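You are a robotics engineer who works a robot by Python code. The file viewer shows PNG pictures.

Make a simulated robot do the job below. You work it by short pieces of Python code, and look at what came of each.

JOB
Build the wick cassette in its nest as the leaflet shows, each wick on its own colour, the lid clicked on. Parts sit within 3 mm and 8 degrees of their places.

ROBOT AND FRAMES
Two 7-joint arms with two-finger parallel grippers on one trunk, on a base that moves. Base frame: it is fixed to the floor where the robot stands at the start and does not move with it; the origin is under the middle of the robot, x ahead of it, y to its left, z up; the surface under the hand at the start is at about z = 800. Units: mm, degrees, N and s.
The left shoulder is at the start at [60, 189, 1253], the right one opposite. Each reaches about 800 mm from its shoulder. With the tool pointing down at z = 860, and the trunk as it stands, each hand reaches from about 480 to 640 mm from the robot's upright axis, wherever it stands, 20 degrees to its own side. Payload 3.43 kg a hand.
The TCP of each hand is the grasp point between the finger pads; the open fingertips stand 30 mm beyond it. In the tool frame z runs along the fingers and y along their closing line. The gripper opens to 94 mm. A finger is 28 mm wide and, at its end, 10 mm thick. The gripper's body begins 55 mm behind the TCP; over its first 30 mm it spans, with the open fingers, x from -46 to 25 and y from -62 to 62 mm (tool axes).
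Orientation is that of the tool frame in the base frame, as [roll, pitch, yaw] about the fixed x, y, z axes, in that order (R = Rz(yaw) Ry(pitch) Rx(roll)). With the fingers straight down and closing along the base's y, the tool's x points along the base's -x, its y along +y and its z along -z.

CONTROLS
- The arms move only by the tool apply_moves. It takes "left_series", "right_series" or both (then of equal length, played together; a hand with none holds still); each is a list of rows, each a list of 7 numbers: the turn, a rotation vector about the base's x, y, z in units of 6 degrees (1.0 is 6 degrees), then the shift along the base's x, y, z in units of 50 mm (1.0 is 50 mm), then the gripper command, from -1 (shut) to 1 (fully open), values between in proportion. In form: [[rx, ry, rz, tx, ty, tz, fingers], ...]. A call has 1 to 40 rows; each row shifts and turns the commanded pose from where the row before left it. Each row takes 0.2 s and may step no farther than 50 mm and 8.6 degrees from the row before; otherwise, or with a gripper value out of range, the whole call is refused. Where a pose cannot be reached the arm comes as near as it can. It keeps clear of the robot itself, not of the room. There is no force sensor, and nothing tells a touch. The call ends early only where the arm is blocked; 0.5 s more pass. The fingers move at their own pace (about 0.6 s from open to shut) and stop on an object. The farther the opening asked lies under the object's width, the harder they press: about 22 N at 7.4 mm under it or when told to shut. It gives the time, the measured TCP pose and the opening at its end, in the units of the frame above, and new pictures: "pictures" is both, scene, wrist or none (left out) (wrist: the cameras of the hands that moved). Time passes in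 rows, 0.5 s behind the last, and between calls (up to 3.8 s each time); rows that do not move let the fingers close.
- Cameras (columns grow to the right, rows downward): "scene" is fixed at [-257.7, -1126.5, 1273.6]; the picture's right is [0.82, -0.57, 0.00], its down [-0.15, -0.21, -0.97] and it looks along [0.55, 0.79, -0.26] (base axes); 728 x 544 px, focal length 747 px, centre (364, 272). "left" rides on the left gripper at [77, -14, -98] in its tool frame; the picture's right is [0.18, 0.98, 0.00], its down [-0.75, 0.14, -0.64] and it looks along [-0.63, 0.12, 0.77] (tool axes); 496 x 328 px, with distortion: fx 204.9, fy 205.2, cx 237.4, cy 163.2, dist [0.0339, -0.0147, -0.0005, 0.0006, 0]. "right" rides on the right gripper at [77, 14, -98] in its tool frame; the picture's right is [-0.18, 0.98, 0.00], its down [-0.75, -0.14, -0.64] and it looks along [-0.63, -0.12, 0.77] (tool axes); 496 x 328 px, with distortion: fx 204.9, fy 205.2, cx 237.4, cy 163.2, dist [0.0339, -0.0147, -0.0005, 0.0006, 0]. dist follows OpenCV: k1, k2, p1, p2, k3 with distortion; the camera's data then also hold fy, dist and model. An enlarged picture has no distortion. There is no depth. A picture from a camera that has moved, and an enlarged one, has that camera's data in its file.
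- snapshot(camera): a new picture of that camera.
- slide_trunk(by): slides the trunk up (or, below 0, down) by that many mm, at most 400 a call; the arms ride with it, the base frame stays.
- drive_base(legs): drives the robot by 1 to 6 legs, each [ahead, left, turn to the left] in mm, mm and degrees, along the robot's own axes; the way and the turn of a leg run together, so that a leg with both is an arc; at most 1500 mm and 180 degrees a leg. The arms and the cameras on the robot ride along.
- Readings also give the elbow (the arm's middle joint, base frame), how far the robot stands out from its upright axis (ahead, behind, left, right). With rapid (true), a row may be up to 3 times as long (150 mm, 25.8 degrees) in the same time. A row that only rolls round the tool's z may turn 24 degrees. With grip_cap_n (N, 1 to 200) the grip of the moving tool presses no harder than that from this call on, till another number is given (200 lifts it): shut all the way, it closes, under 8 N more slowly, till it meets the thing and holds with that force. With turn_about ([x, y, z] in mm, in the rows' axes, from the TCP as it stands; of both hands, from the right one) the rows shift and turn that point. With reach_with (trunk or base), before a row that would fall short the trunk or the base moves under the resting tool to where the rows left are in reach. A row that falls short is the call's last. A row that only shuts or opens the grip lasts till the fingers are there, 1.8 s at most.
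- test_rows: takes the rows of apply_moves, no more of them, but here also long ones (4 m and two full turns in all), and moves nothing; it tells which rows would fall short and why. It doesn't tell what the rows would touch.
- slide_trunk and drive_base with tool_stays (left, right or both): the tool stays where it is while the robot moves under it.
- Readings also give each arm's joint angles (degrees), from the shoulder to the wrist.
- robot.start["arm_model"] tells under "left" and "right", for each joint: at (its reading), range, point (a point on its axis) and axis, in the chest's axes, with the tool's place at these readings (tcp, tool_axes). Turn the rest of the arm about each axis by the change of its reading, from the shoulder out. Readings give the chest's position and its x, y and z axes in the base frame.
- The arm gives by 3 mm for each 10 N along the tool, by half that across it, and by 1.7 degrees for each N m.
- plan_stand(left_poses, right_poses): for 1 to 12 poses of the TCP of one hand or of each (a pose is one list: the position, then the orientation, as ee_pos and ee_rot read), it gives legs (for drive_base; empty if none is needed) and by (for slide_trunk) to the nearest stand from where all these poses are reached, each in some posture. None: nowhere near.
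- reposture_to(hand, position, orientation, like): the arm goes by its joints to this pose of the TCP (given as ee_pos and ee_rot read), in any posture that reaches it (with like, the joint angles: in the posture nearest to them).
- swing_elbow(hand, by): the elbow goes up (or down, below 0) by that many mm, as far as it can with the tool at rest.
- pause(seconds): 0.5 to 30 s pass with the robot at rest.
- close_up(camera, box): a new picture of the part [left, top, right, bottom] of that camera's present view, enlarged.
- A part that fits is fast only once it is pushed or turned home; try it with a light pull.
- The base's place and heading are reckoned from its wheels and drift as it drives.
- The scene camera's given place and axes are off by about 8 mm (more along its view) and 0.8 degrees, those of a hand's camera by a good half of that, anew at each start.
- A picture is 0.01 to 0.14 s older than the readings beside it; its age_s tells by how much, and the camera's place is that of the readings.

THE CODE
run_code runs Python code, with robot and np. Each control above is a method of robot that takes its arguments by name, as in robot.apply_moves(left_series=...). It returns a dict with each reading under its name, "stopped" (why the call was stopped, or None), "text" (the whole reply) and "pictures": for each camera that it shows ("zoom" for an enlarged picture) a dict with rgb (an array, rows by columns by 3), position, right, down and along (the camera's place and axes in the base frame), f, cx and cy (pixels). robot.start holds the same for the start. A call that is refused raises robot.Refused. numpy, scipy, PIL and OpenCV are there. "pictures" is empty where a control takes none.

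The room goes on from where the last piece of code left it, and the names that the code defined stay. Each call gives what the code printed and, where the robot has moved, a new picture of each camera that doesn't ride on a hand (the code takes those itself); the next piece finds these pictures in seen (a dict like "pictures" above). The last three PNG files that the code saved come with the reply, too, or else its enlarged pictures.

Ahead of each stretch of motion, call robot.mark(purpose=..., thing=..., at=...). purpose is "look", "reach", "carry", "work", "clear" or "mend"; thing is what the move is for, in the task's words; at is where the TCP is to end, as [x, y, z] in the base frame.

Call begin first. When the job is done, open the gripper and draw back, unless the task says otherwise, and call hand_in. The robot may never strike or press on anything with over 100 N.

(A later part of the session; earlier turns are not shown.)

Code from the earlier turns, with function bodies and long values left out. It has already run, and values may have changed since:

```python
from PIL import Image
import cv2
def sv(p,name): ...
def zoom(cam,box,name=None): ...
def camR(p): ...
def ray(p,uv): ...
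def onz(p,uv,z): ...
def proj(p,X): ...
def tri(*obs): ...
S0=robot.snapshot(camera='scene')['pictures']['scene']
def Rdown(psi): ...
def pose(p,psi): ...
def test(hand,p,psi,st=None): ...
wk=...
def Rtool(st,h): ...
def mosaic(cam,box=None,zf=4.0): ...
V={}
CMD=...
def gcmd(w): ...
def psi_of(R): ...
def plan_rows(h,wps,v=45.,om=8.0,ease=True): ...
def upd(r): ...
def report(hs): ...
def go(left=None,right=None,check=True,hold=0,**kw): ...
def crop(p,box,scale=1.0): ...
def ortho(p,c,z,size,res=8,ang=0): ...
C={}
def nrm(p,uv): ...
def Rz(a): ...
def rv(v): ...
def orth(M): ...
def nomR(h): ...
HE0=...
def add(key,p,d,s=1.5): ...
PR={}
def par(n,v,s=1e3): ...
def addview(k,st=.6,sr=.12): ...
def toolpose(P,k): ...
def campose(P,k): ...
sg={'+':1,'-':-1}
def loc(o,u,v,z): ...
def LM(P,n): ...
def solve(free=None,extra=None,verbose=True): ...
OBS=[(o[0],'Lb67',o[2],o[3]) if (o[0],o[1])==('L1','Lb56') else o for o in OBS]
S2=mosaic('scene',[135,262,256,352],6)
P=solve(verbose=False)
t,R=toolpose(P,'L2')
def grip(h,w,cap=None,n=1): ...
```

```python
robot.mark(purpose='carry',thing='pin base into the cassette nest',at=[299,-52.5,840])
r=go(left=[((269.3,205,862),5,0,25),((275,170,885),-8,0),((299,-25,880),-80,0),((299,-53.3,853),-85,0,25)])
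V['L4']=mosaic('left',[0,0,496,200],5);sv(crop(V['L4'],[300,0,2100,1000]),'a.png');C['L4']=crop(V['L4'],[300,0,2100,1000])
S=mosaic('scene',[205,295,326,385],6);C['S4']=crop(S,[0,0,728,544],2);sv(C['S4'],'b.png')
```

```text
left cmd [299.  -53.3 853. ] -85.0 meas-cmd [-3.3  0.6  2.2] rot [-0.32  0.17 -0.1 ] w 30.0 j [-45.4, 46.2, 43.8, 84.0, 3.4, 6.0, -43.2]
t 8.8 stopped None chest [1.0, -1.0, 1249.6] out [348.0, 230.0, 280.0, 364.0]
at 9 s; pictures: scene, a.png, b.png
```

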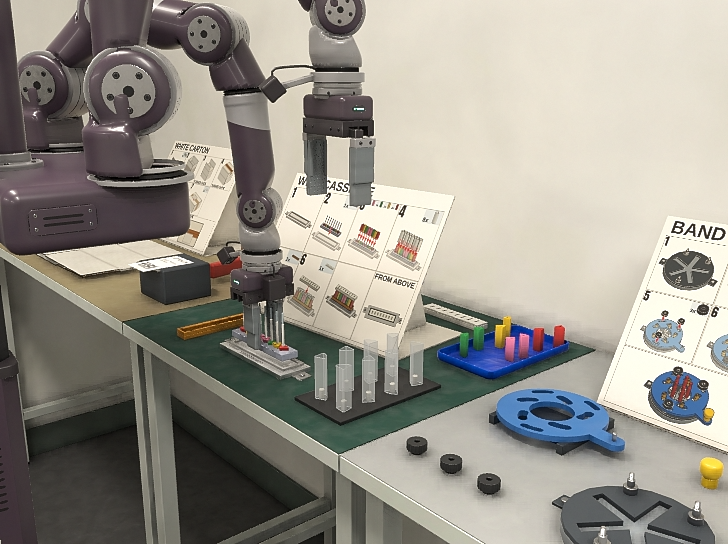

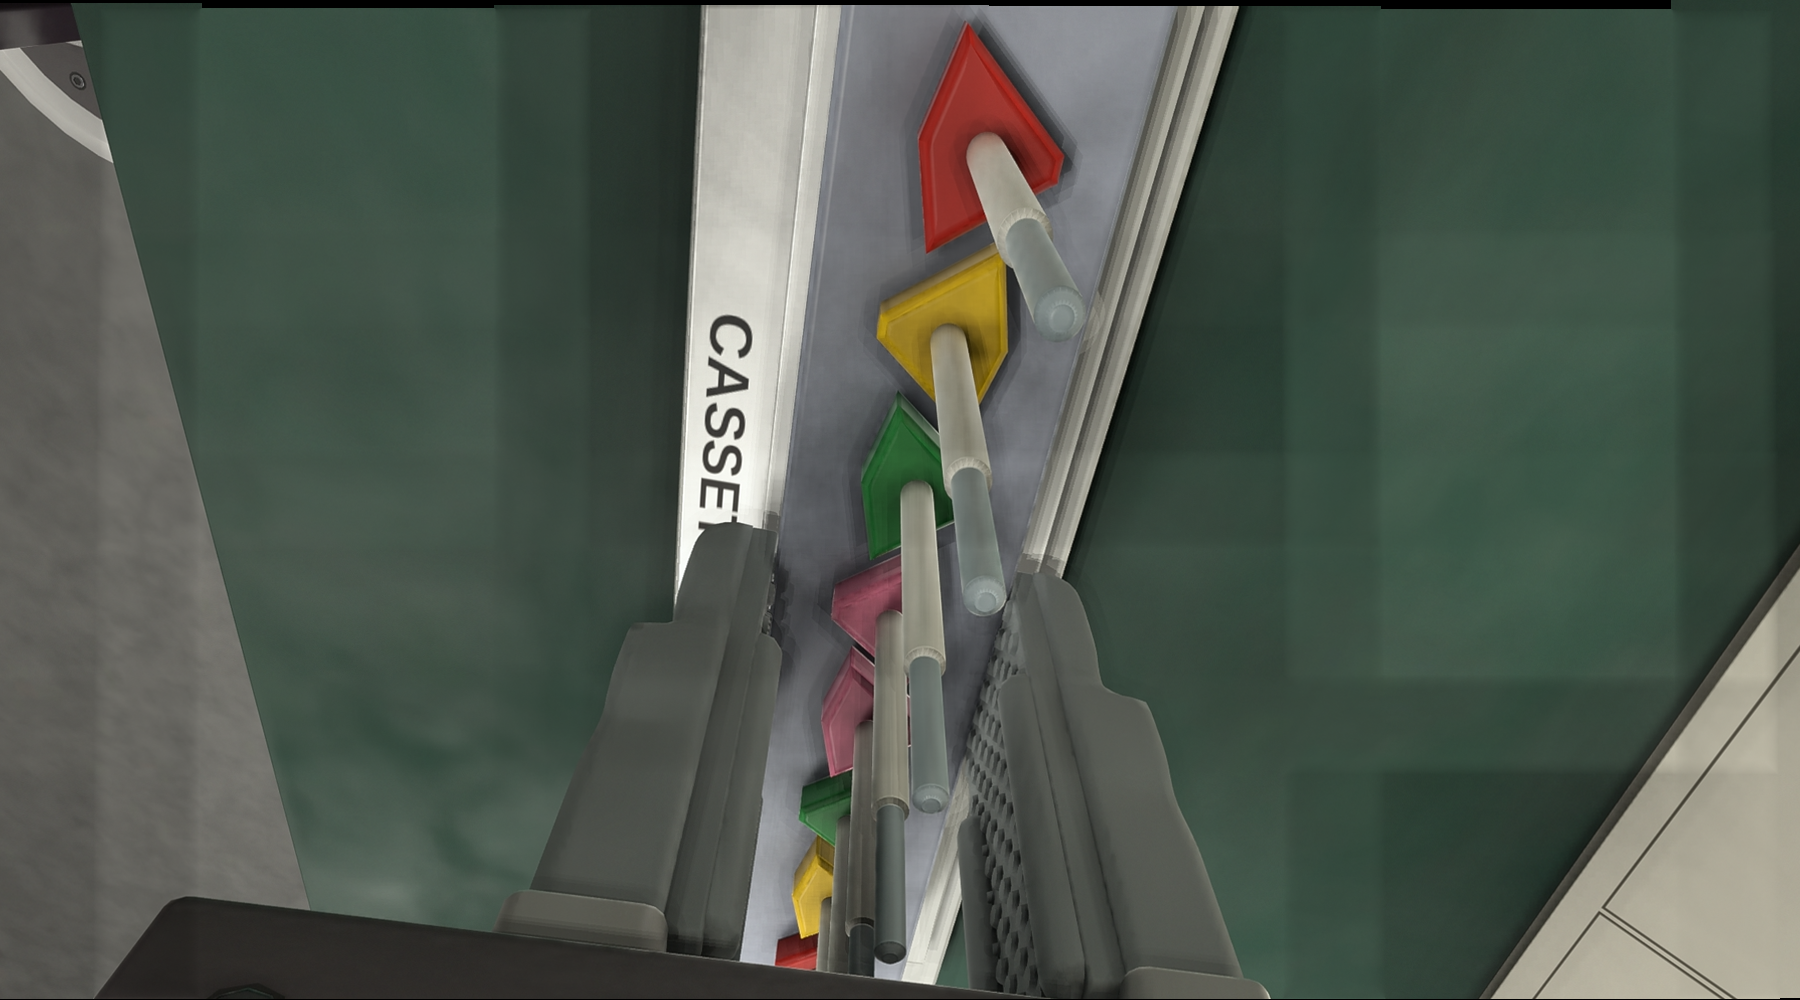

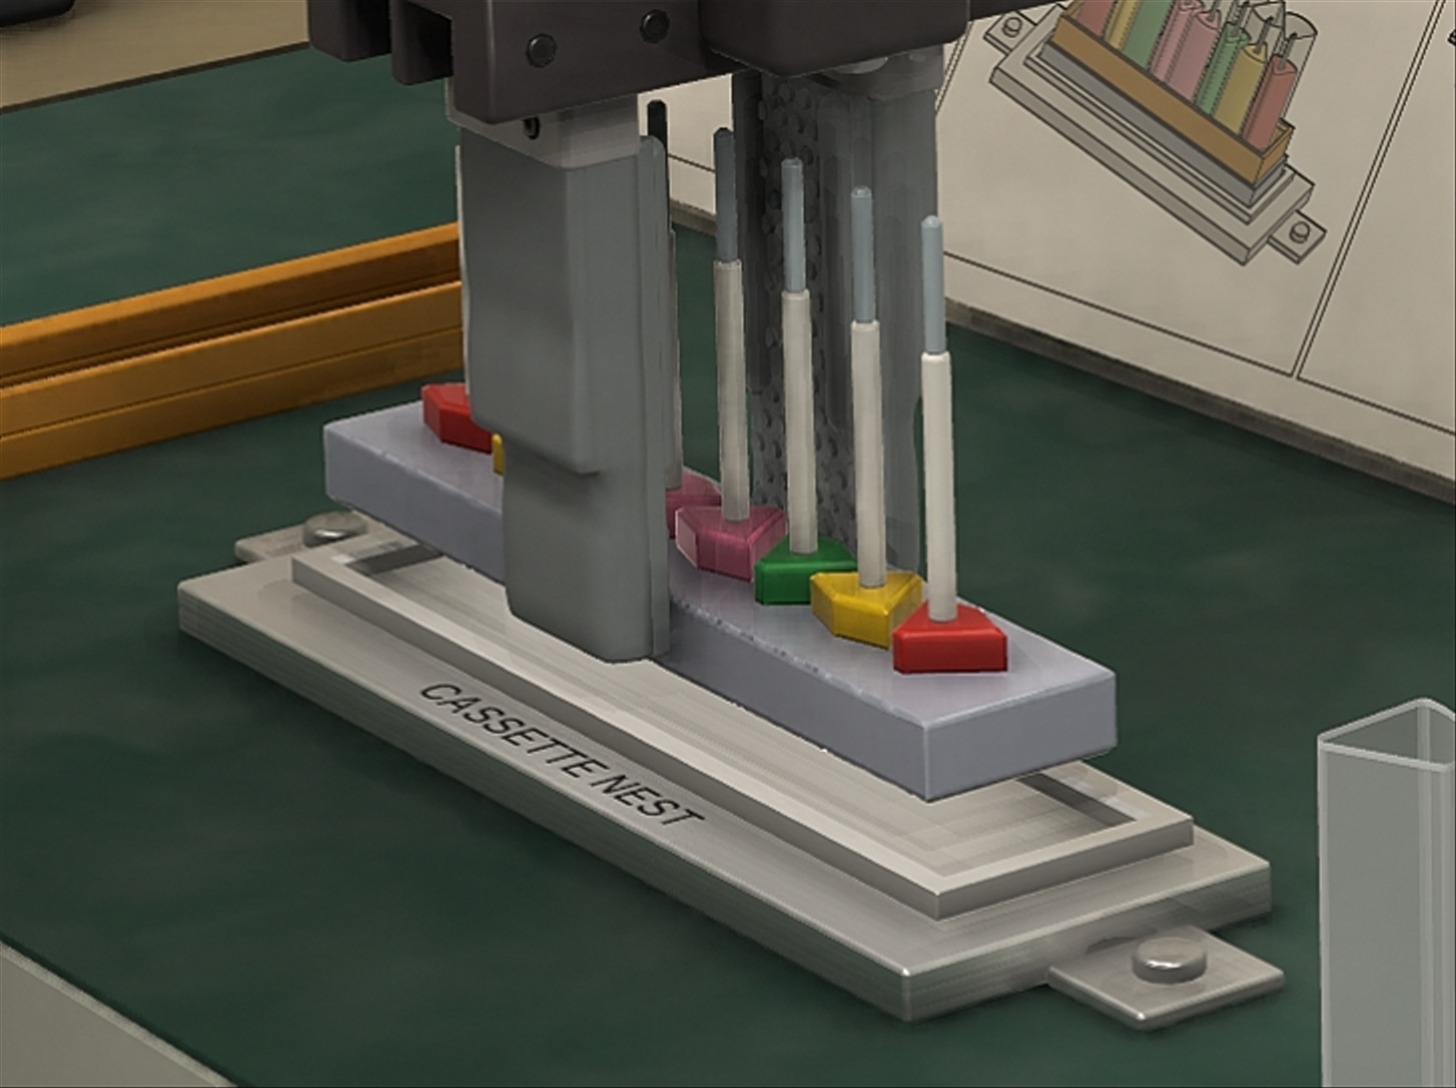

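```python
LOBS=[]
def addl(key,p,A,B,pts,s=1.5):
    for uv in pts: LOBS.append((key,A,B,nrm(p,uv),s/p['f']))
def lineres(P):
    r=[];cp={}
    for k,A,B,uv,s in LOBS:
        if k not in cp: cp[k]=campose(P,k)
        t,R=cp[k];n=np.cross(R.T@(LM(P,A)-t),R.T@(LM(P,B)-t));r.append((n@np.r_[uv,1])/np.hypot(n[0],n[1])/s)
    return np.array(r)
LM0=LM
def LM(P,n):
    if n.startswith('h:'):
        Q=dict(P);Q['b']=np.zeros(3);Q['z0']=np.zeros(1)
        return P['h'][:3]+rv(np.r_[P['ht'],0])@Rz(P['h'][3])@LM0(Q,n[2:])
    return LM0(P,n)
par('h',[299,-52,820,-85]);par('ht',[0,0],.4);addview('L4',1.2,.2)
add('S',C['S4'],{'h:bT+-':(925,723),'h:bB+-':(928,801),'h:bT++':(1115,672),'h:bB++':(1116,748),'h:bT--':(324,425),'h:bB--':(327,496),'h:pin7':(931,221),'h:pin6':(861,191),'h:pin5':(791,163),'h:pin4':(723,133),'h:pin3':(656,105),
 'pT--':(905,972),'pT+-':(1270,866),'pT-+':(177,585),'rT--':(938,893),'rT+-':(1193,820),'rT-+':(291,559),'sc-':(1169,952),'pB--':(907,1021),'Lb67':(1295,378)},2)
add('L4',C['L4'],{'h:pin0':(1061,314),'h:pin1':(986,597),'h:pin2':(931,799),'h:pin3':(890,950),'Lb78':(1601,910)},2)
addl('L4',C['L4'],'pT-+','pT--',[(701,10),(679,560)],2);addl('L4',C['L4'],'pT++','pT+-',[(1239,10),(1063,570)],2);addl('L4',C['L4'],'rT-+','rT--',[(817,10),(768,500)],2)
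addl('L4',C['L4'],'h:bT--','h:bT+-',[(841,10),(781,550)],2);addl('L4',C['L4'],'h:bT-+','h:bT++',[(1177,12),(1022,550)],2)
P=solve(verbose=False,extra=lineres);print(lineres(P))
for n in ('z0','n','h','ht','rd','pd','bd','pin','left_t','left_r','L4_t','L4_r','S_t','S_r'): print(n,P[n])
t,R=toolpose(P,'L4');print('tool',t,t-CMD['left']['p'],psi_of(R),'cam-based',V['L4']['position']-V['L4']['tR']@HE0['left'][0],'reading',V['L4']['tp'])
def cal(p,k,P=None):
    P=P or {n:PR[n][0] for n in PR};q=dict(p);t,R=campose(P,k);q.update(position=t,right=R[:,0],down=R[:,1],along=R[:,2]);return q
q=cal(C['S4'],'S');print('inner corner',Rz(-P['n'][2])@(onz(q,(1135,820),P['z0'][0]+P['rd'][2])-np.r_[P['n'][:2],0]))
q=cal(C['L1'],'L1')
for uv in [(212,232),(277,407)]: print('inner',Rz(-P['n'][2])@(onz(q,uv,P['z0'][0]+P['rd'][2])-np.r_[P['n'][:2],0]))
sv(crop(V['L4'],[0,0,700,600]),'a.png')
```

```text
rms 0.585262472501673
  big S rT+- [ 0.43 -2.85]
[ 1.85 -0.67 -0.35 -0.13  0.16 -1.05  0.79 -1.35 -0.52  0.5 ]
z0 [798.44]
n [298.75 -50.8    4.85]
h [296.47 -50.41 820.1  -85.26]
ht [-0.09 -0.04]
rd [20.77 83.77 10.98]
pd [-33.51  25.72  94.88   6.67]
bd [77.8  15.3  10.78]
pin [17.05 73.07]
left_t [-2.93  2.07 -0.41]
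left_r [ 0.04 -0.02  0.61]
L4_t [0.32 0.71 0.98]
L4_r [-0.12 -0.05 -0.13]
S_t [ 2.33  8.16 -5.46]
S_r [-0.2  -0.09 -0.59]
tool [296.58 -51.93 854.71] [-2.42  1.37  1.71] -85.2334666494342 cam-based [296.83 -52.56 852.26] reading [295.7 -52.7 855.2]
inner corner [ 14.85 -78.63 809.42]
inner [-16.53  79.55 809.42]
inner [ 16.74  79.26 809.42]
at 9 s; pictures: a.png
```

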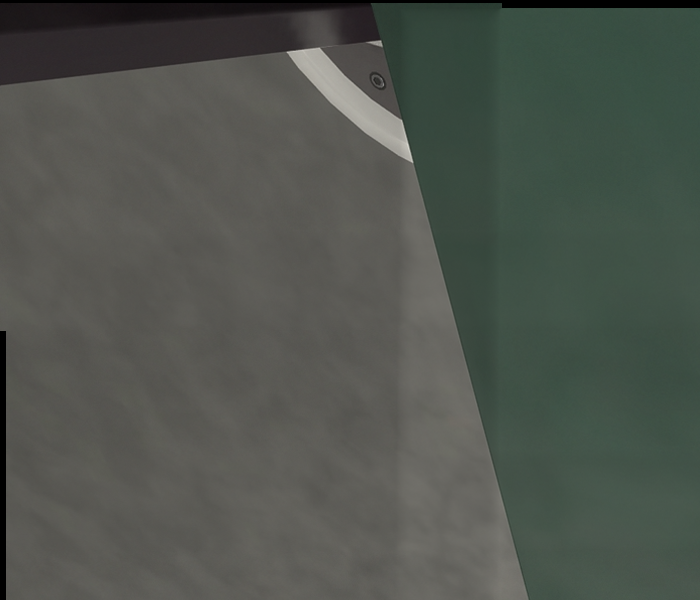

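```python
def gray(p): return cv2.GaussianBlur(cv2.cvtColor(p['rgb'],cv2.COLOR_RGB2GRAY).astype(np.float32),(0,0),1.0)
def track(p0,uv,p1,guess=None,half=22,search=40):
    g0=gray(p0);g1=gray(p1);s=p0['f']/p1['f']
    M=np.array([[s,0,uv[0]-s*half],[0,s,uv[1]-s*half]])
    T=cv2.warpAffine(g0,M,(2*half+1,2*half+1),flags=cv2.INTER_CUBIC|cv2.WARP_INVERSE_MAP)
    if guess is None: n=nrm(p0,uv);guess=(n[0]*p1['f']+p1['cx'],n[1]*p1['f']+p1['cy'])
    gx,gy=int(round(guess[0])),int(round(guess[1]));m=half+search
    G=cv2.copyMakeBorder(g1,m,m,m,m,cv2.BORDER_REPLICATE)[gy:gy+2*m+1,gx:gx+2*m+1]
    c=cv2.matchTemplate(G,T,cv2.TM_CCOEFF_NORMED);j,i=np.unravel_index(np.argmax(c[1:-1,1:-1]),(c.shape[0]-2,c.shape[1]-2));j+=1;i+=1
    dx=.5*(c[j,i-1]-c[j,i+1])/(c[j,i-1]-2*c[j,i]+c[j,i+1]);dy=.5*(c[j-1,i]-c[j+1,i])/(c[j-1,i]-2*c[j,i]+c[j+1,i])
    return np.array([gx-search+i+dx,gy-search+j+dy]),float(c[j,i])
def rel(h,d,dpsi=0,w=None,v=20,**kw):
    c=CMD[h];return go(**{h:[(c['p']+np.array(d,float),c['psi']+dpsi,c['w'] if w is None else w,v)]},**kw)
r=rel('left',(2.3,-0.4,-8.5),0.1,v=6)
V['L5']=mosaic('left',[110,0,330,130],5);sv(V['L5'],'a.png')
S=mosaic('scene',[205,295,326,385],6);C['S5']=crop(S,[0,0,728,544],2);sv(C['S5'],'b.png')
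q0=cal(C['S4'],'S');q1=cal(C['S5'],'S')
for n in ('h:bT+-','h:bT++','h:bT--','h:pin7','h:pin5','sc-','pT--'):
    X=LM(P,n);uv=proj(q0,X);g=proj(q1,X+(np.array([2.3,-.4,-8.5]) if n[0]=='h' else 0));u,c=track(C['S4'],uv,C['S5'],g);print(n,u-g,round(c,2))
```

```text
left cmd [301.3 -53.7 844.5] -84.9 meas-cmd [-1.4  0.2  1.8] rot [-0.22  0.18 -0.2 ] w 30.0 j [-45.1, 48.0, 43.6, 82.4, 3.4, 5.9, -43.4]
t 9.7 stopped None chest [1.2, -1.4, 1249.6] out [351.0, 230.0, 280.0, 365.0]
h:bT+- [ 4.86 -1.32] 0.99
h:bT++ [ 4.43 -0.58] 0.99
h:bT-- [ 3.04 -1.32] 0.98
h:pin7 [ 3.64 -0.84] 0.89
h:pin5 [ 3.88 -0.38] 0.98
sc- [-0.07  0.08] 0.99
pT-- [0.23 0.85] 0.99
at 10 s; pictures: scene, a.png, b.png
```

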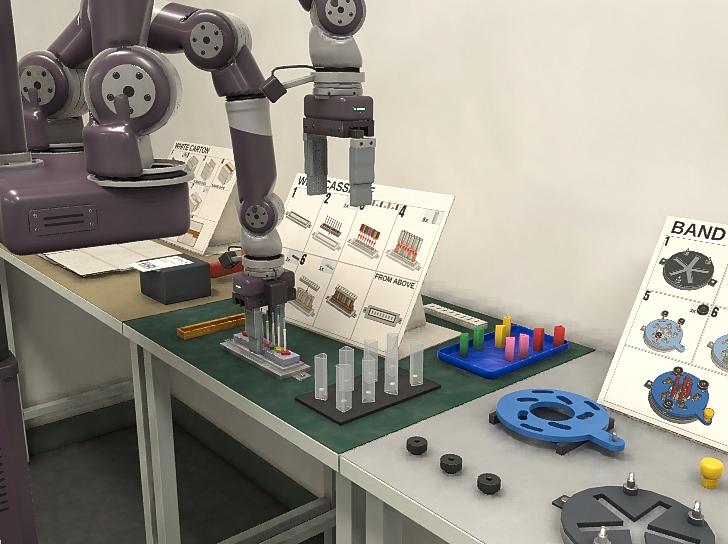

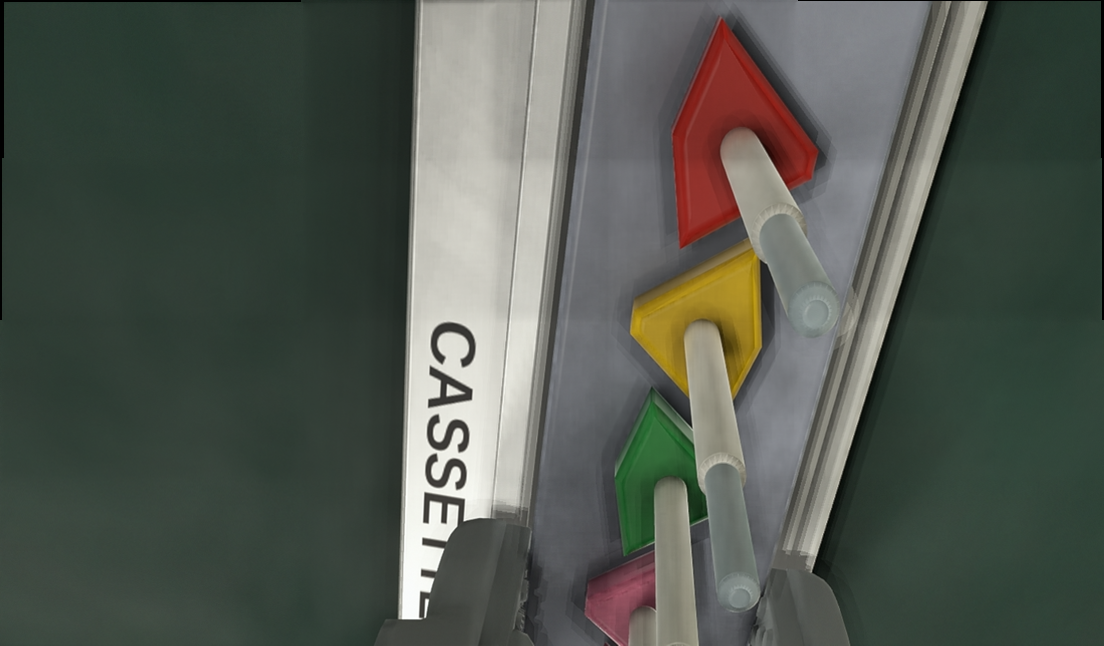

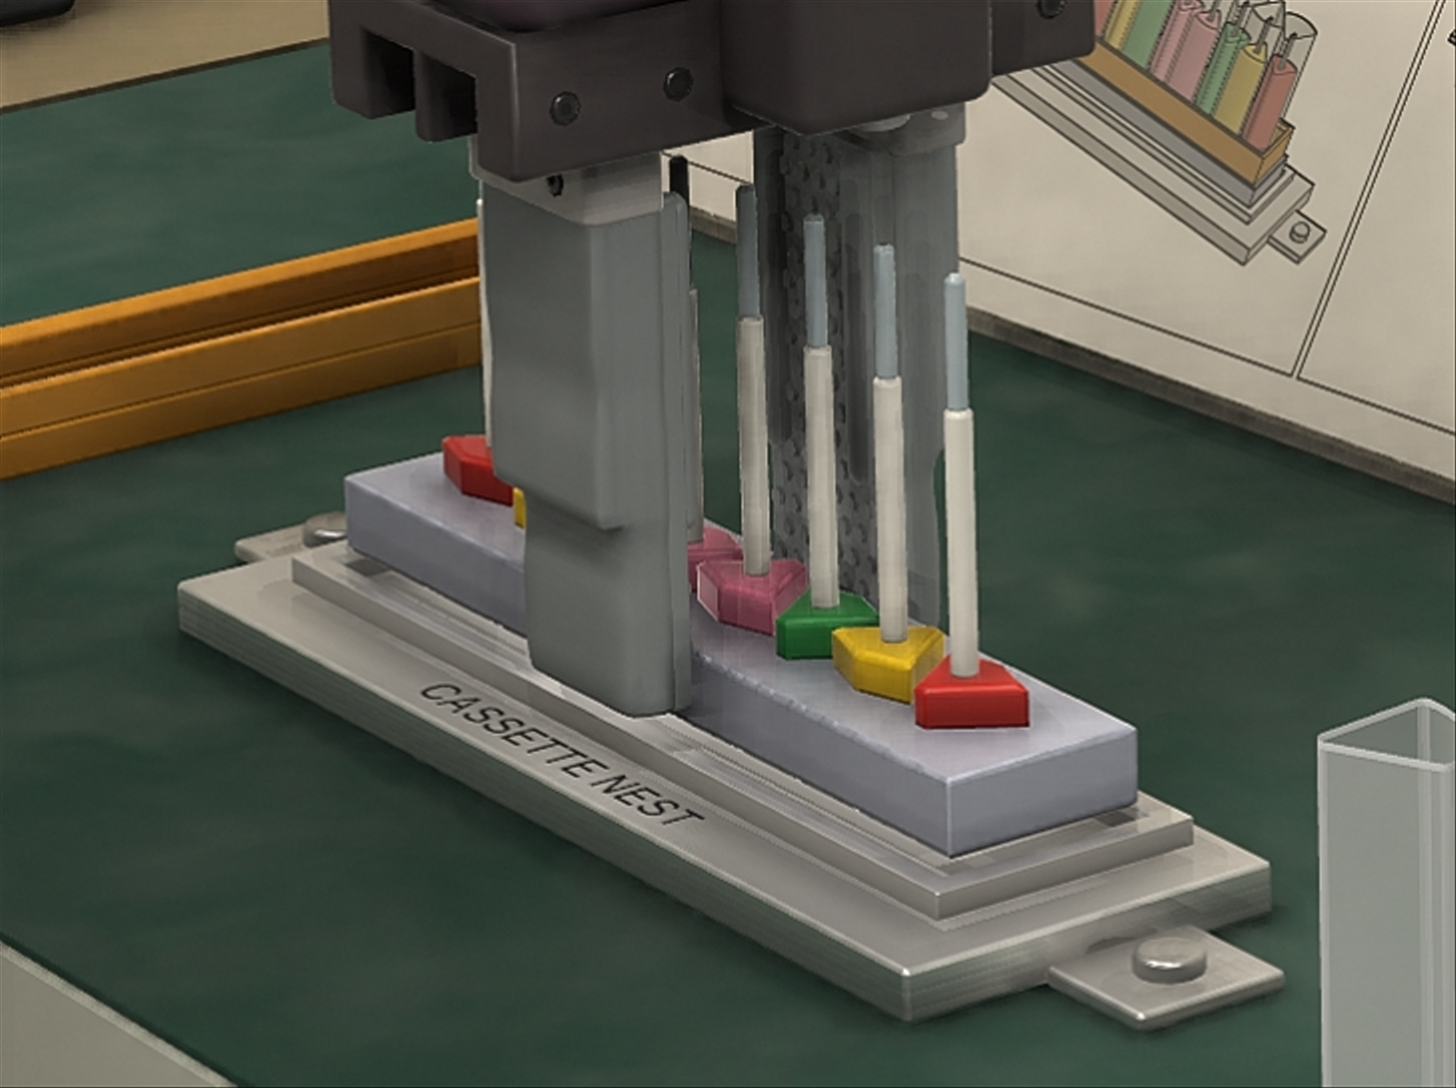

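```python
r=rel('left',(-0.3,0,-6.0),0,v=4)
S=mosaic('scene',[205,295,326,385],6);C['S6']=crop(S,[0,0,728,544],2);sv(C['S6'],'b.png')
q1=cal(C['S6'],'S')
for n in ('h:bT+-','h:bT++','h:bT--','h:pin7','h:pin5'):
    X=LM(P,n);uv=proj(q0,X);g=proj(q1,X+(np.array([2.3,-.4,-14.5]) if n[0]=='h' else 0));u,c=track(C['S4'],uv,C['S6'],g);print(n,u-g,round(c,2))
q=cal(V['L4'],'L4')
for uv in [(0,85),(380,40),(287,52),(412,162),(377,80)]: print(uv,[onz(q,uv,z) for z in (50,150,300)])
```

```text
left cmd [301.  -53.7 838.5] -84.9 meas-cmd [-2.1 -0.8  3. ] rot [-0.11  0.09 -0.2 ] w 30.0 j [-45.3, 49.1, 43.3, 81.9, 1.7, 5.7, -41.6]
t 10.5 stopped None chest [-0.0, -1.7, 1251.0] out [350.0, 230.0, 280.0, 365.0]
h:bT+- [  5.24 -12.29] 0.98
h:bT++ [  4.07 -12.98] 0.99
h:bT-- [  5.76 -13.91] 0.86
h:pin7 [-11.56  26.18] 0.82
h:pin5 [  3.52 -11.92] 0.97
(0, 85) [array([-529.97, -275.31,   50.  ]), array([-440.37, -242.41,  150.  ]), array([-305.97, -193.06,  300.  ])]
(380, 40) [array([-258.62, -176.59,   50.  ]), array([-199.09, -154.63,  150.  ]), array([-109.78, -121.68,  300.  ])]
(287, 52) [array([-323.98, -200.93,   50.  ]), array([-257.2 , -176.27,  150.  ]), array([-157.03, -139.28,  300.  ])]
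(412, 162) [array([-252.51, -250.65,   50.  ]), array([-193.65, -220.48,  150.  ]), array([-105.36, -175.23,  300.  ])]
(377, 80) [array([-266.08, -202.33,   50.  ]), array([-205.72, -177.52,  150.  ]), array([-115.17, -140.3 ,  300.  ])]
at 11 s; pictures: scene, b.png
```

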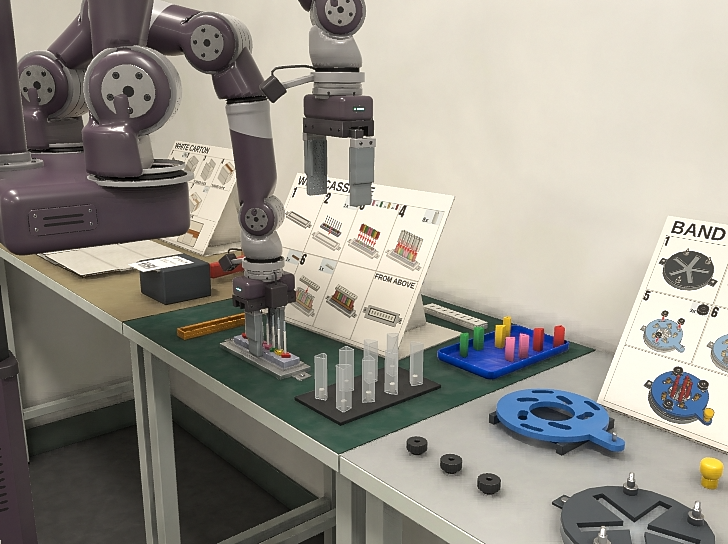

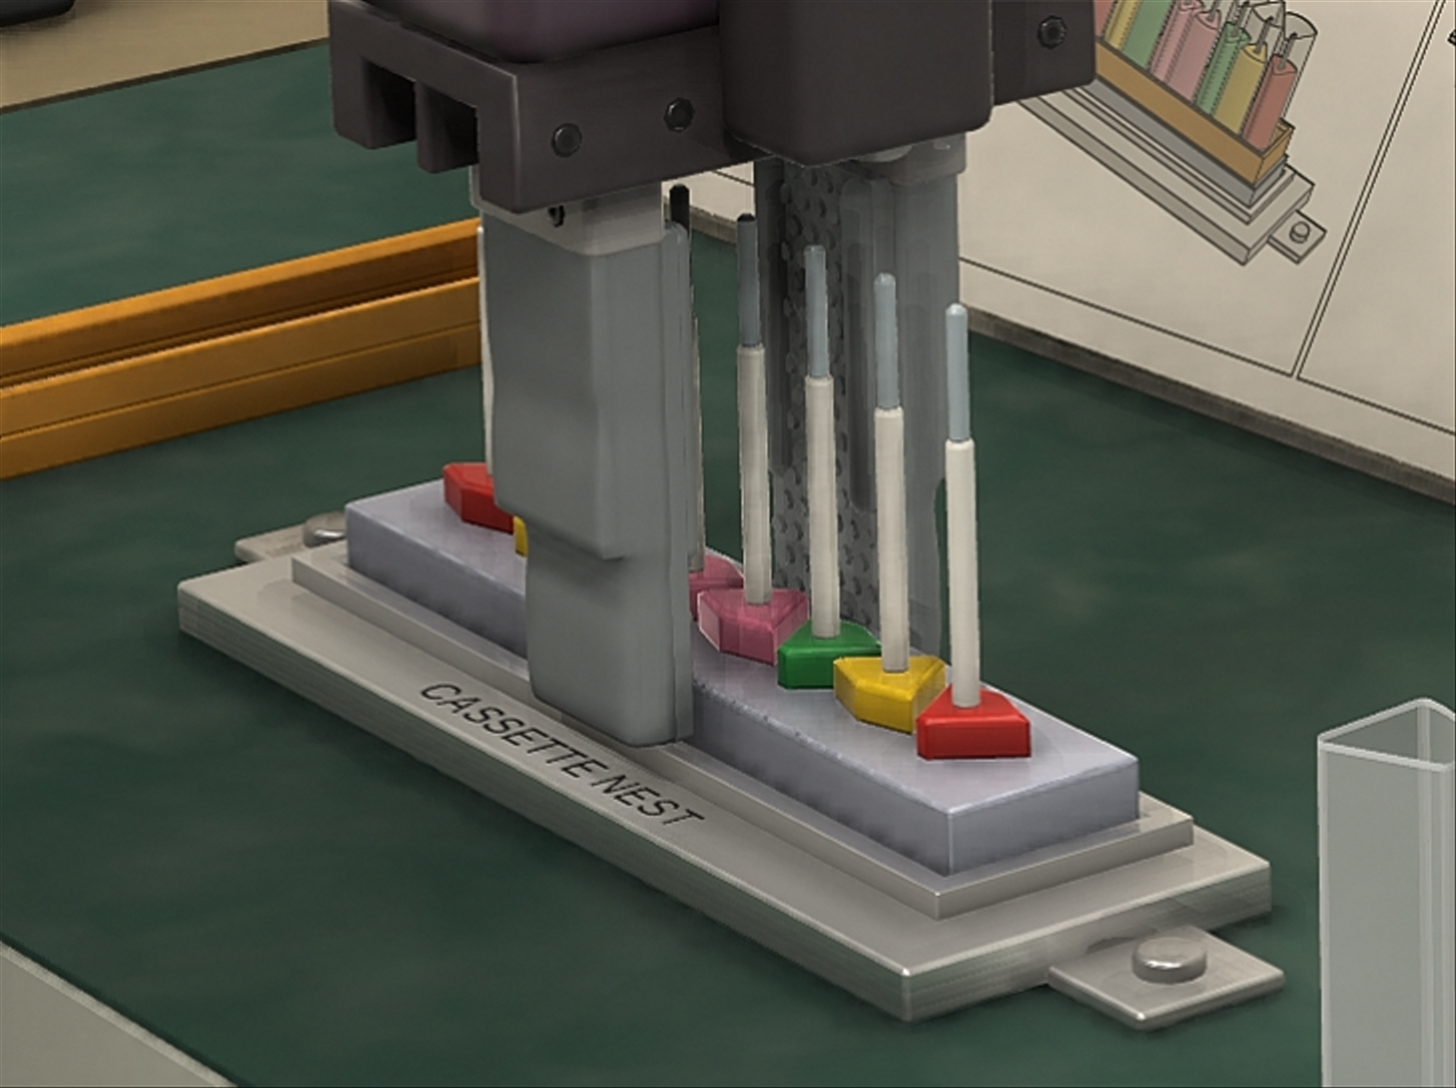

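```python
r=rel('left',(0,0,-1.2),0,v=4)
S=mosaic('scene',[205,295,326,385],6);C['S7']=crop(S,[0,0,728,544],2);q1=cal(C['S7'],'S')
def trk_base(Cn,dz):
    q1=cal(Cn,'S')
    for n in ('h:bT+-','h:bT++','h:bT--'):
        X=LM(P,n);uv=proj(q0,X);g=proj(q1,X+np.array([2.3,-.4,dz]));u,c=track(C['S4'],uv,Cn,g);print(n,(u-g)/7.2,round(c,2))
trk_base(C['S7'],-14.5)
robot.mark(purpose='clear',thing='pin base in the nest',at=[290,170,990])
r=grip('left',44)
c=CMD['left']['p'].copy()
r=go(left=[(c+[0,0,40],-85,44,25),(c+[0,15,90],-85,44),((270,190,990),-85,50)])
S=mosaic('scene',[205,295,326,385],6);C['S8']=crop(S,[0,0,728,544],2);sv(C['S8'],'b.png');trk_base(C['S8'],-14.5)
V['L6']=mosaic('left',[0,0,496,200],4);sv(V['L6'],'a.png')
```

```text
left cmd [301.  -53.7 837.3] -84.9 meas-cmd [-2.1 -0.8  4.1] rot [-0.1  -0.01 -0.2 ] w 30.0 j [-45.2, 49.1, 43.3, 81.8, 1.7, 5.7, -41.7]
t 11.0 stopped None chest [0.3, -2.5, 1249.5] out [350.0, 230.0, 280.0, 365.0]
h:bT+- [ 0.55 -1.63] 0.99
h:bT++ [ 0.52 -1.67] 0.99
h:bT-- [ 0.67 -1.84] 0.86
left cmd [301.  -53.7 837.3] -84.9 meas-cmd [0.4 0.1 5.2] rot [-0.01  0.1  -0.2 ] w 43.3 j [-45.2, 49.2, 43.0, 81.7, 1.0, 6.0, -41.0]
t 11.5 stopped None chest [0.6, -0.6, 1249.1] out [352.0, 230.0, 280.0, 364.0]
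left cmd [270. 190. 990.] -85.0 meas-cmd [-3.4  1.2 -0.2] rot [-0.08 -0.21 -0.3 ] w 50.3 j [0.7, 0.8, 57.1, 118.7, 0.5, 3.3, -86.5]
t 14.3 stopped None chest [0.4, -0.3, 1249.7] out [337.0, 230.0, 294.0, 364.0]
h:bT+- [ 0.69 -1.01] 0.99
h:bT++ [ 0.52 -1.11] 0.98
h:bT-- [ 0.73 -1.27] 0.86
at 14 s; pictures: scene, b.png, a.png
```

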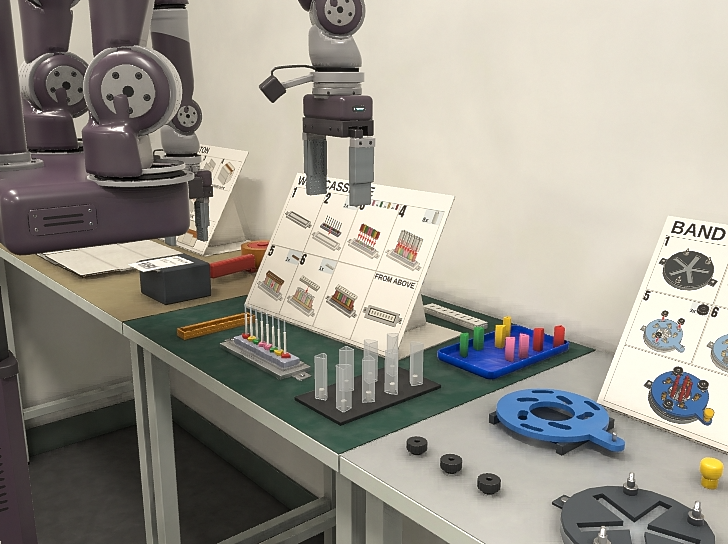

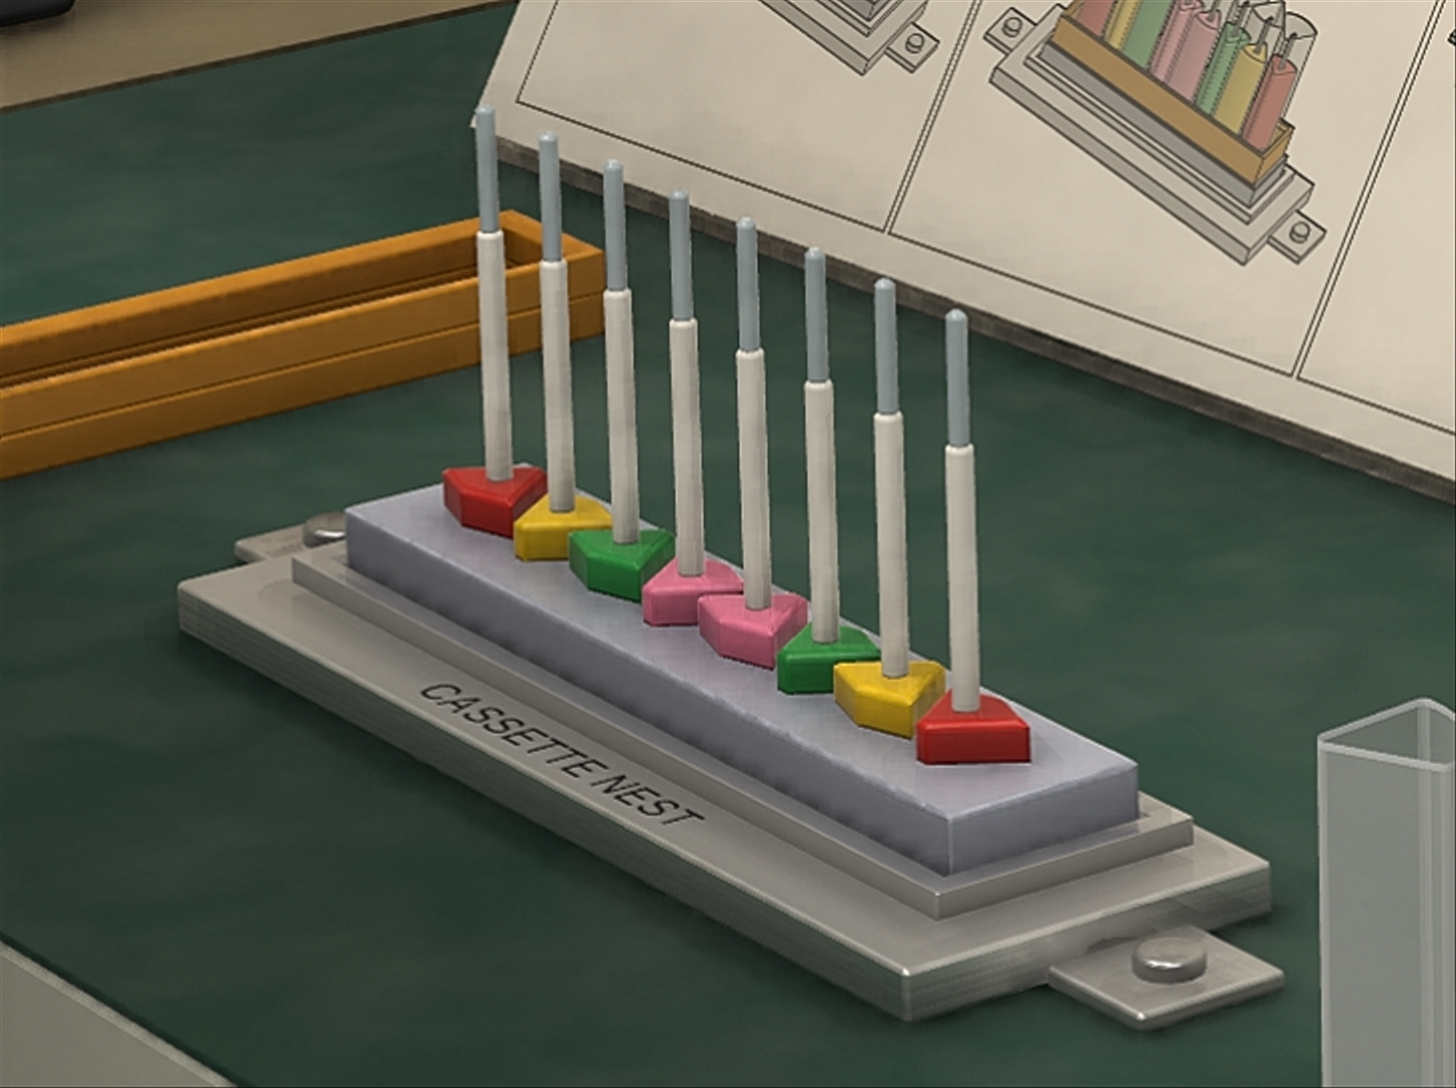

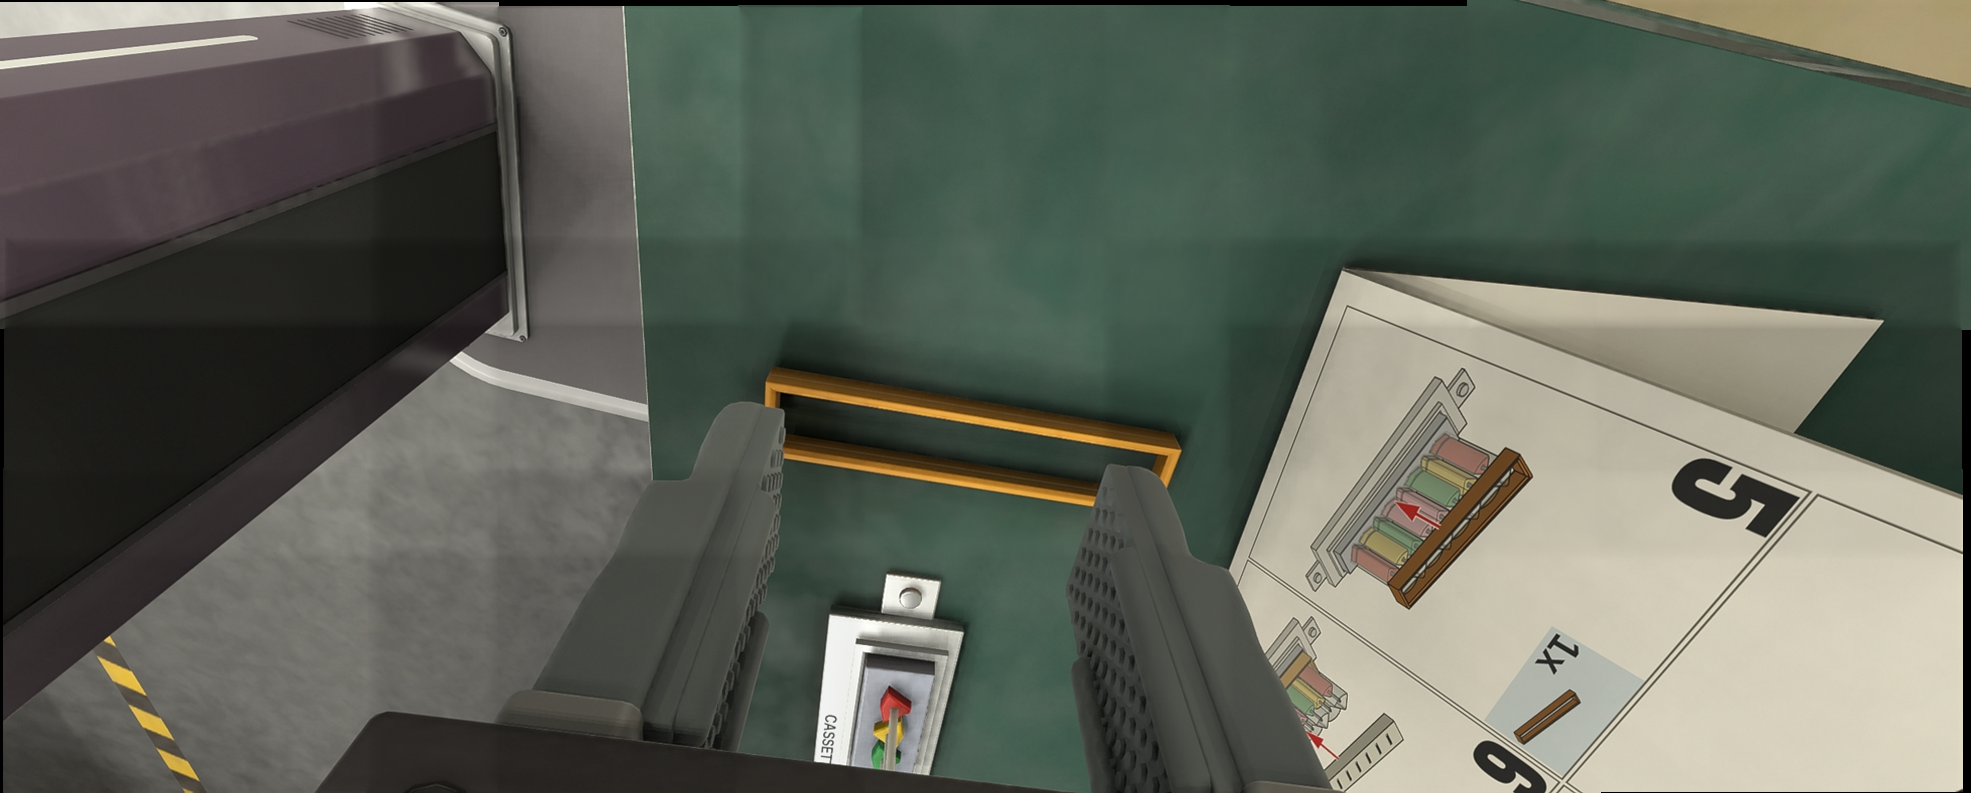

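```python
LM1=LM
def LM(P,n):
    if n.startswith('B:'):
        Q=dict(P);Q['b']=np.zeros(3);Q['z0']=np.zeros(1)
        return P['B'][:3]+Rz(P['B'][3])@LM0(Q,n[2:])
    return LM1(P,n)
par('B',[299.2,-50.8,806.7,-85.1]);addview('L6',1.,.15)
add('S',C['S8'],{'B:pin0':(485,111),'B:pin1':(548,137),'B:pin2':(613,165),'B:pin3':(679,194),'B:pin4':(745,222),'B:pin5':(814,252),'B:pin6':(884,283),'B:pin7':(956,314),'B:bT+-':(948,815),'B:bT++':(1138,763),'B:bT--':(345,510),'Lb56':(887,233),'Lc+':(472,124)},2)
add('L6',V['L6'],{'fT-+':(766,381),'fT++':(1181,452),'Lc+':(1341,270),'Lb56':(1249,561),'Lx56':(1564,780),'sc+':(910,598),'pT-+':(830,614),'pT++':(965,630),'B:bT--':(863,668),'B:bT-+':(934,676),'fi@L6@+-':(785,410),'fi@L6@++':(1106,465),'fi@L6@-+':(1066,590)},1.5)
P=solve(verbose=False,extra=lineres)
for n in ('z0','n','B','h','rd','pd','bd','pin','left_t','left_r','L6_t','L6_r','S_t','S_r'): print(n,P[n])
q=cal(V['L6'],'L6')
for z in (100,150,200,250,300): print(z,[onz(q,uv,z)[:2] for uv in [(505,30),(525,340),(500,378),(647,407),(452,355)]])
def onplane(p,uv,p0,n):
    o,d=ray(p,uv);return o+d*((np.array(p0)-o)@n)/(d@n)
ux=Rz(P['n'][2])[:,0];q=cal(C['S6'],'S')
print('finger tip',onplane(q,(690,740),P['B'][:3]-15.2*ux,ux),onplane(q,(635,745),P['B'][:3]-23*ux,ux))
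qs=cal(S0,'S');qs['f']=S0['f']
e0=onz(qs,(124,321),P['z0'][0]);e1=onz(qs,(339,454),P['z0'][0]);print('table corners',e0,e1)
for uv in [(150,500),(172,500),(185,500),(335,530),(362,530),(385,530)]: print(uv,onplane(qs,uv,e0+ux*25,ux))
zoom('scene',[100,300,430,544],'a.png')
```

```text
rms 0.6504047942858399
  big S rT+- [ 0.4  -2.86]
  big L6 fi@L6@+- [3.35 0.75]
  big L6 fi@L6@++ [-2.37 -0.63]
  big L6 fi@L6@-+ [-2.74  0.02]
z0 [798.13]
n [298.85 -50.86   4.84]
B [298.96 -51.59 806.66 -85.09]
h [296.61 -50.45 819.73 -85.26]
rd [20.76 83.75 10.93]
pd [-33.48  25.74  94.87   6.61]
bd [77.75 15.33 10.71]
pin [17.03 73.08]
left_t [-3.12  2.03 -0.  ]
left_r [ 0.04 -0.03  0.62]
L6_t [0.03 0.59 0.38]
L6_r [-0.    0.01  0.01]
S_t [ 2.82  8.5  -5.98]
S_r [-0.19 -0.07 -0.59]
100 [array([-143.21,  106.16]), array([-143.06, -200.66]), array([-175.74, -257.38]), array([   0.57, -249.87]), array([-229.56, -242.03])]
150 [array([-123.36,  114.18]), array([-123.22, -177.1 ]), array([-154.25, -230.95]), array([  13.14, -223.82]), array([-205.34, -216.38])]
200 [array([-103.52,  122.2 ]), array([-103.39, -153.54]), array([-132.76, -204.52]), array([  25.7 , -197.77]), array([-181.12, -190.73])]
250 [array([-83.67, 130.22]), array([ -83.55, -129.99]), array([-111.26, -178.09]), array([  38.26, -171.72]), array([-156.91, -165.07])]
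300 [array([-63.83, 138.24]), array([ -63.71, -106.43]), array([ -89.77, -151.66]), array([  50.83, -145.67]), array([-132.69, -139.42])]
finger tip [284.99 -66.69 808.89] [277.06 -65.57 809.57]
table corners [165.21 279.1  798.13] [ 217.8  -399.7   798.13]
(150, 500) [189.8  284.99 393.2 ]
(172, 500) [199.01 176.25 445.32]
(185, 500) [203.95 117.87 473.3 ]
(335, 530) [ 243.52 -349.23  649.97]
(362, 530) [ 248.46 -407.5   680.2 ]
(385, 530) [ 252.3  -452.83  703.72]
at 14 s; pictures: a.png
```

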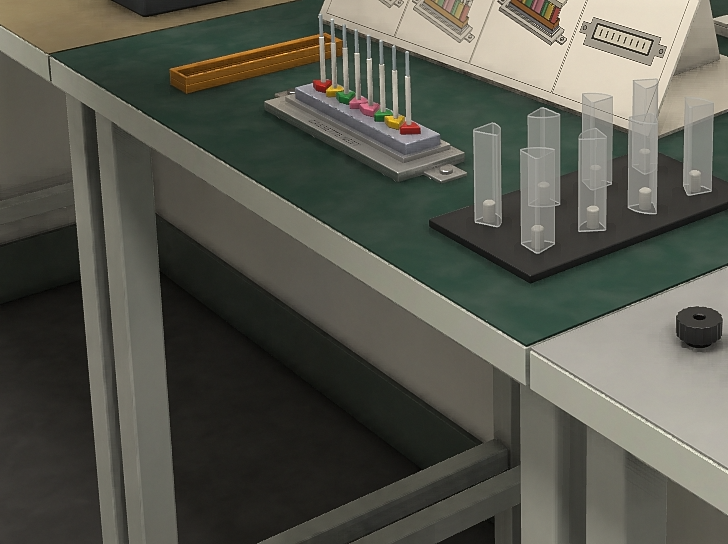

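```python
par('fi',[13.7,0.5,28],[.3,1,1.5]);par('ftip',[0,0,0],[.3,.3,.3])
LM2=LM
def LM(P,n):
    if n.startswith('fi@'):
        _,k,s=n.split('@');t,R=toolpose(P,k);f=P['fi'];return t+R@np.array([sg[s[0]]*f[0],sg[s[1]]*(V[k]['w']/2+f[1]),f[2]])
    return LM2(P,n)
del PR['ftip']
def ex(P):
    t,R=toolpose(P,'L4')
    return np.r_[lineres(P),((t[2]-30)-(P['h'][2]+(P['z0'][0]+P['rd'][2]-(P['B'][2]+0.6))))/.3,(P['z0'][0]-800)/1.5]
P=solve(verbose=False,extra=ex)
for n in ('z0','fi','n','B','h','rd','pd','bd','pin','left_t','left_r','right_t','right_r','S_t','S_r','wz'): print(n,P[n])
q=cal(C['S0b'],'S')
for zz in (10,12,14):
    Lc=[onz(q,uv,P['z0'][0]+zz) for uv in [(836,203),(1134,304),(1087,325)]];print(Lc,np.linalg.norm(Lc[0]-Lc[1]),np.linalg.norm(Lc[2]-Lc[1]))
print('lid bottom',onz(q,(1134,336),P['z0'][0]),onz(q,(1087,357),P['z0'][0]))
Wp={k:P['W'+k] for k in wk};print(Wp)
pins=np.array([LM(P,'B:pin%d'%i) for i in range(8)]);print(pins)
from scipy.optimize import minimize
def margins(s):
    R=Rz(s[2])[:2,:2];o=np.array(s[:2]);tr=lambda X:R.T@(np.array(X[:2])-o)
    far=max(np.linalg.norm(tr(w)-[60,-189]) for w in Wp.values());near=min(tr(p)[0] for p in pins)
    def bd(X): d=np.abs(tr(X))-[260,205];return np.linalg.norm(np.maximum(d,0))+min(max(d),0)
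    legs=min([bd((195+t,228+t*.085)) for t in range(0,300,20)]+[bd((225+t,-342+t*.085)) for t in range(0,300,20)])
    return far,near,legs,np.linalg.norm(tr((706,-70))-[60,-189])
for th in (15,20,25,30,35):
    f=lambda x:-min(535-margins([*x,th])[0],margins([*x,th])[1]-205,(margins([*x,th])[2]-20)*.7)
    s=minimize(f,[70,-110],method='Nelder-Mead');print(th,s.x,np.array(margins([*s.x,th])))
```

```text
rms 0.6300630290941563
  big S rT+- [ 0.39 -2.89]
  big L6 fi@L6@+- [2.59 0.55]
  big L6 fi@L6@-+ [-2.25  0.03]
z0 [801.13]
fi [13.87  0.84 28.27]
n [298.2  -50.69   4.87]
B [298.3  -51.41 809.66 -85.08]
h [295.96 -50.23 822.72 -85.24]
rd [20.76 83.72 10.95]
pd [-33.48  25.75  94.83   6.62]
bd [77.77 15.32 10.73]
pin [17.04 73.09]
left_t [-2.15  1.88 -3.08]
left_r [ 0.03 -0.05  0.59]
right_t [-3.76  5.06 -2.08]
right_r [ 0.06 -0.09  0.04]
S_t [ 2.38  8.58 -2.94]
S_r [-0.2  -0.08 -0.57]
wz [844.81]
[array([711.59,  -0.98, 811.13]), array([ 720.33, -152.02,  811.13]), array([ 690.92, -159.03,  811.13])] 151.2953718702904 30.231754718020166
[array([707.38,  -5.84, 813.13]), array([ 716.08, -156.22,  813.13]), array([ 686.8 , -163.2 ,  813.13])] 150.63690049628977 30.10017934448758
[array([703.17, -10.7 , 815.13]), array([ 711.84, -160.43,  815.13]), array([ 682.68, -167.37,  815.13])] 149.97842912228904 29.96860397095502
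lid bottom [ 716.83 -156.23  801.13] [ 687.84 -162.85  801.13]
{'g1': array([ 573.56, -245.48]), 'g2': array([ 615.04, -237.09]), 'y1': array([ 654.78, -251.23]), 'y2': array([ 697.96, -224.35]), 'p1': array([ 623.91, -304.62]), 'p2': array([ 651.08, -306.37]), 'r1': array([ 698.19, -300.38]), 'r2': array([ 737.17, -312.17])}
[[ 293.18    8.    882.75]
 [ 294.64   -8.97  882.75]
 [ 296.11  -25.95  882.75]
 [ 297.57  -42.92  882.75]
 [ 299.03  -59.89  882.75]
 [ 300.49  -76.87  882.75]
 [ 301.95  -93.84  882.75]
 [ 303.41 -110.82  882.75]]
15 [  97.2  -140.53] [533.12 206.88  22.68 555.31]
20 [  88.58 -141.18] [527.74 212.26  30.37 546.36]
25 [  79.83 -143.44] [523.58 216.42  36.31 538.61]
30 [  71.08 -147.26] [520.57 219.43  40.61 532.06]
35 [  62.45 -152.62] [518.64 221.36  43.37 526.69]
at 14 s; pictures: none, as the robot has not moved
```

```python
T0=mosaic('scene',[452,300,573,390],6)
C['T0']=crop(T0,[20,60,728,420],2.5);sv(C['T0'],'a.png')
q=cal(V['R0'],'R0');o=ortho(q,(600,-270),845,(110,110),res=8);Image.fromarray(o).save('b.png')
q=cal(V['L0'],'L0');o=ortho(q,(428,-262),870,(50,100),res=14);Image.fromarray(o).save('c.png')
```

```text
at 14 s; pictures: a.png, b.png, c.png
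```

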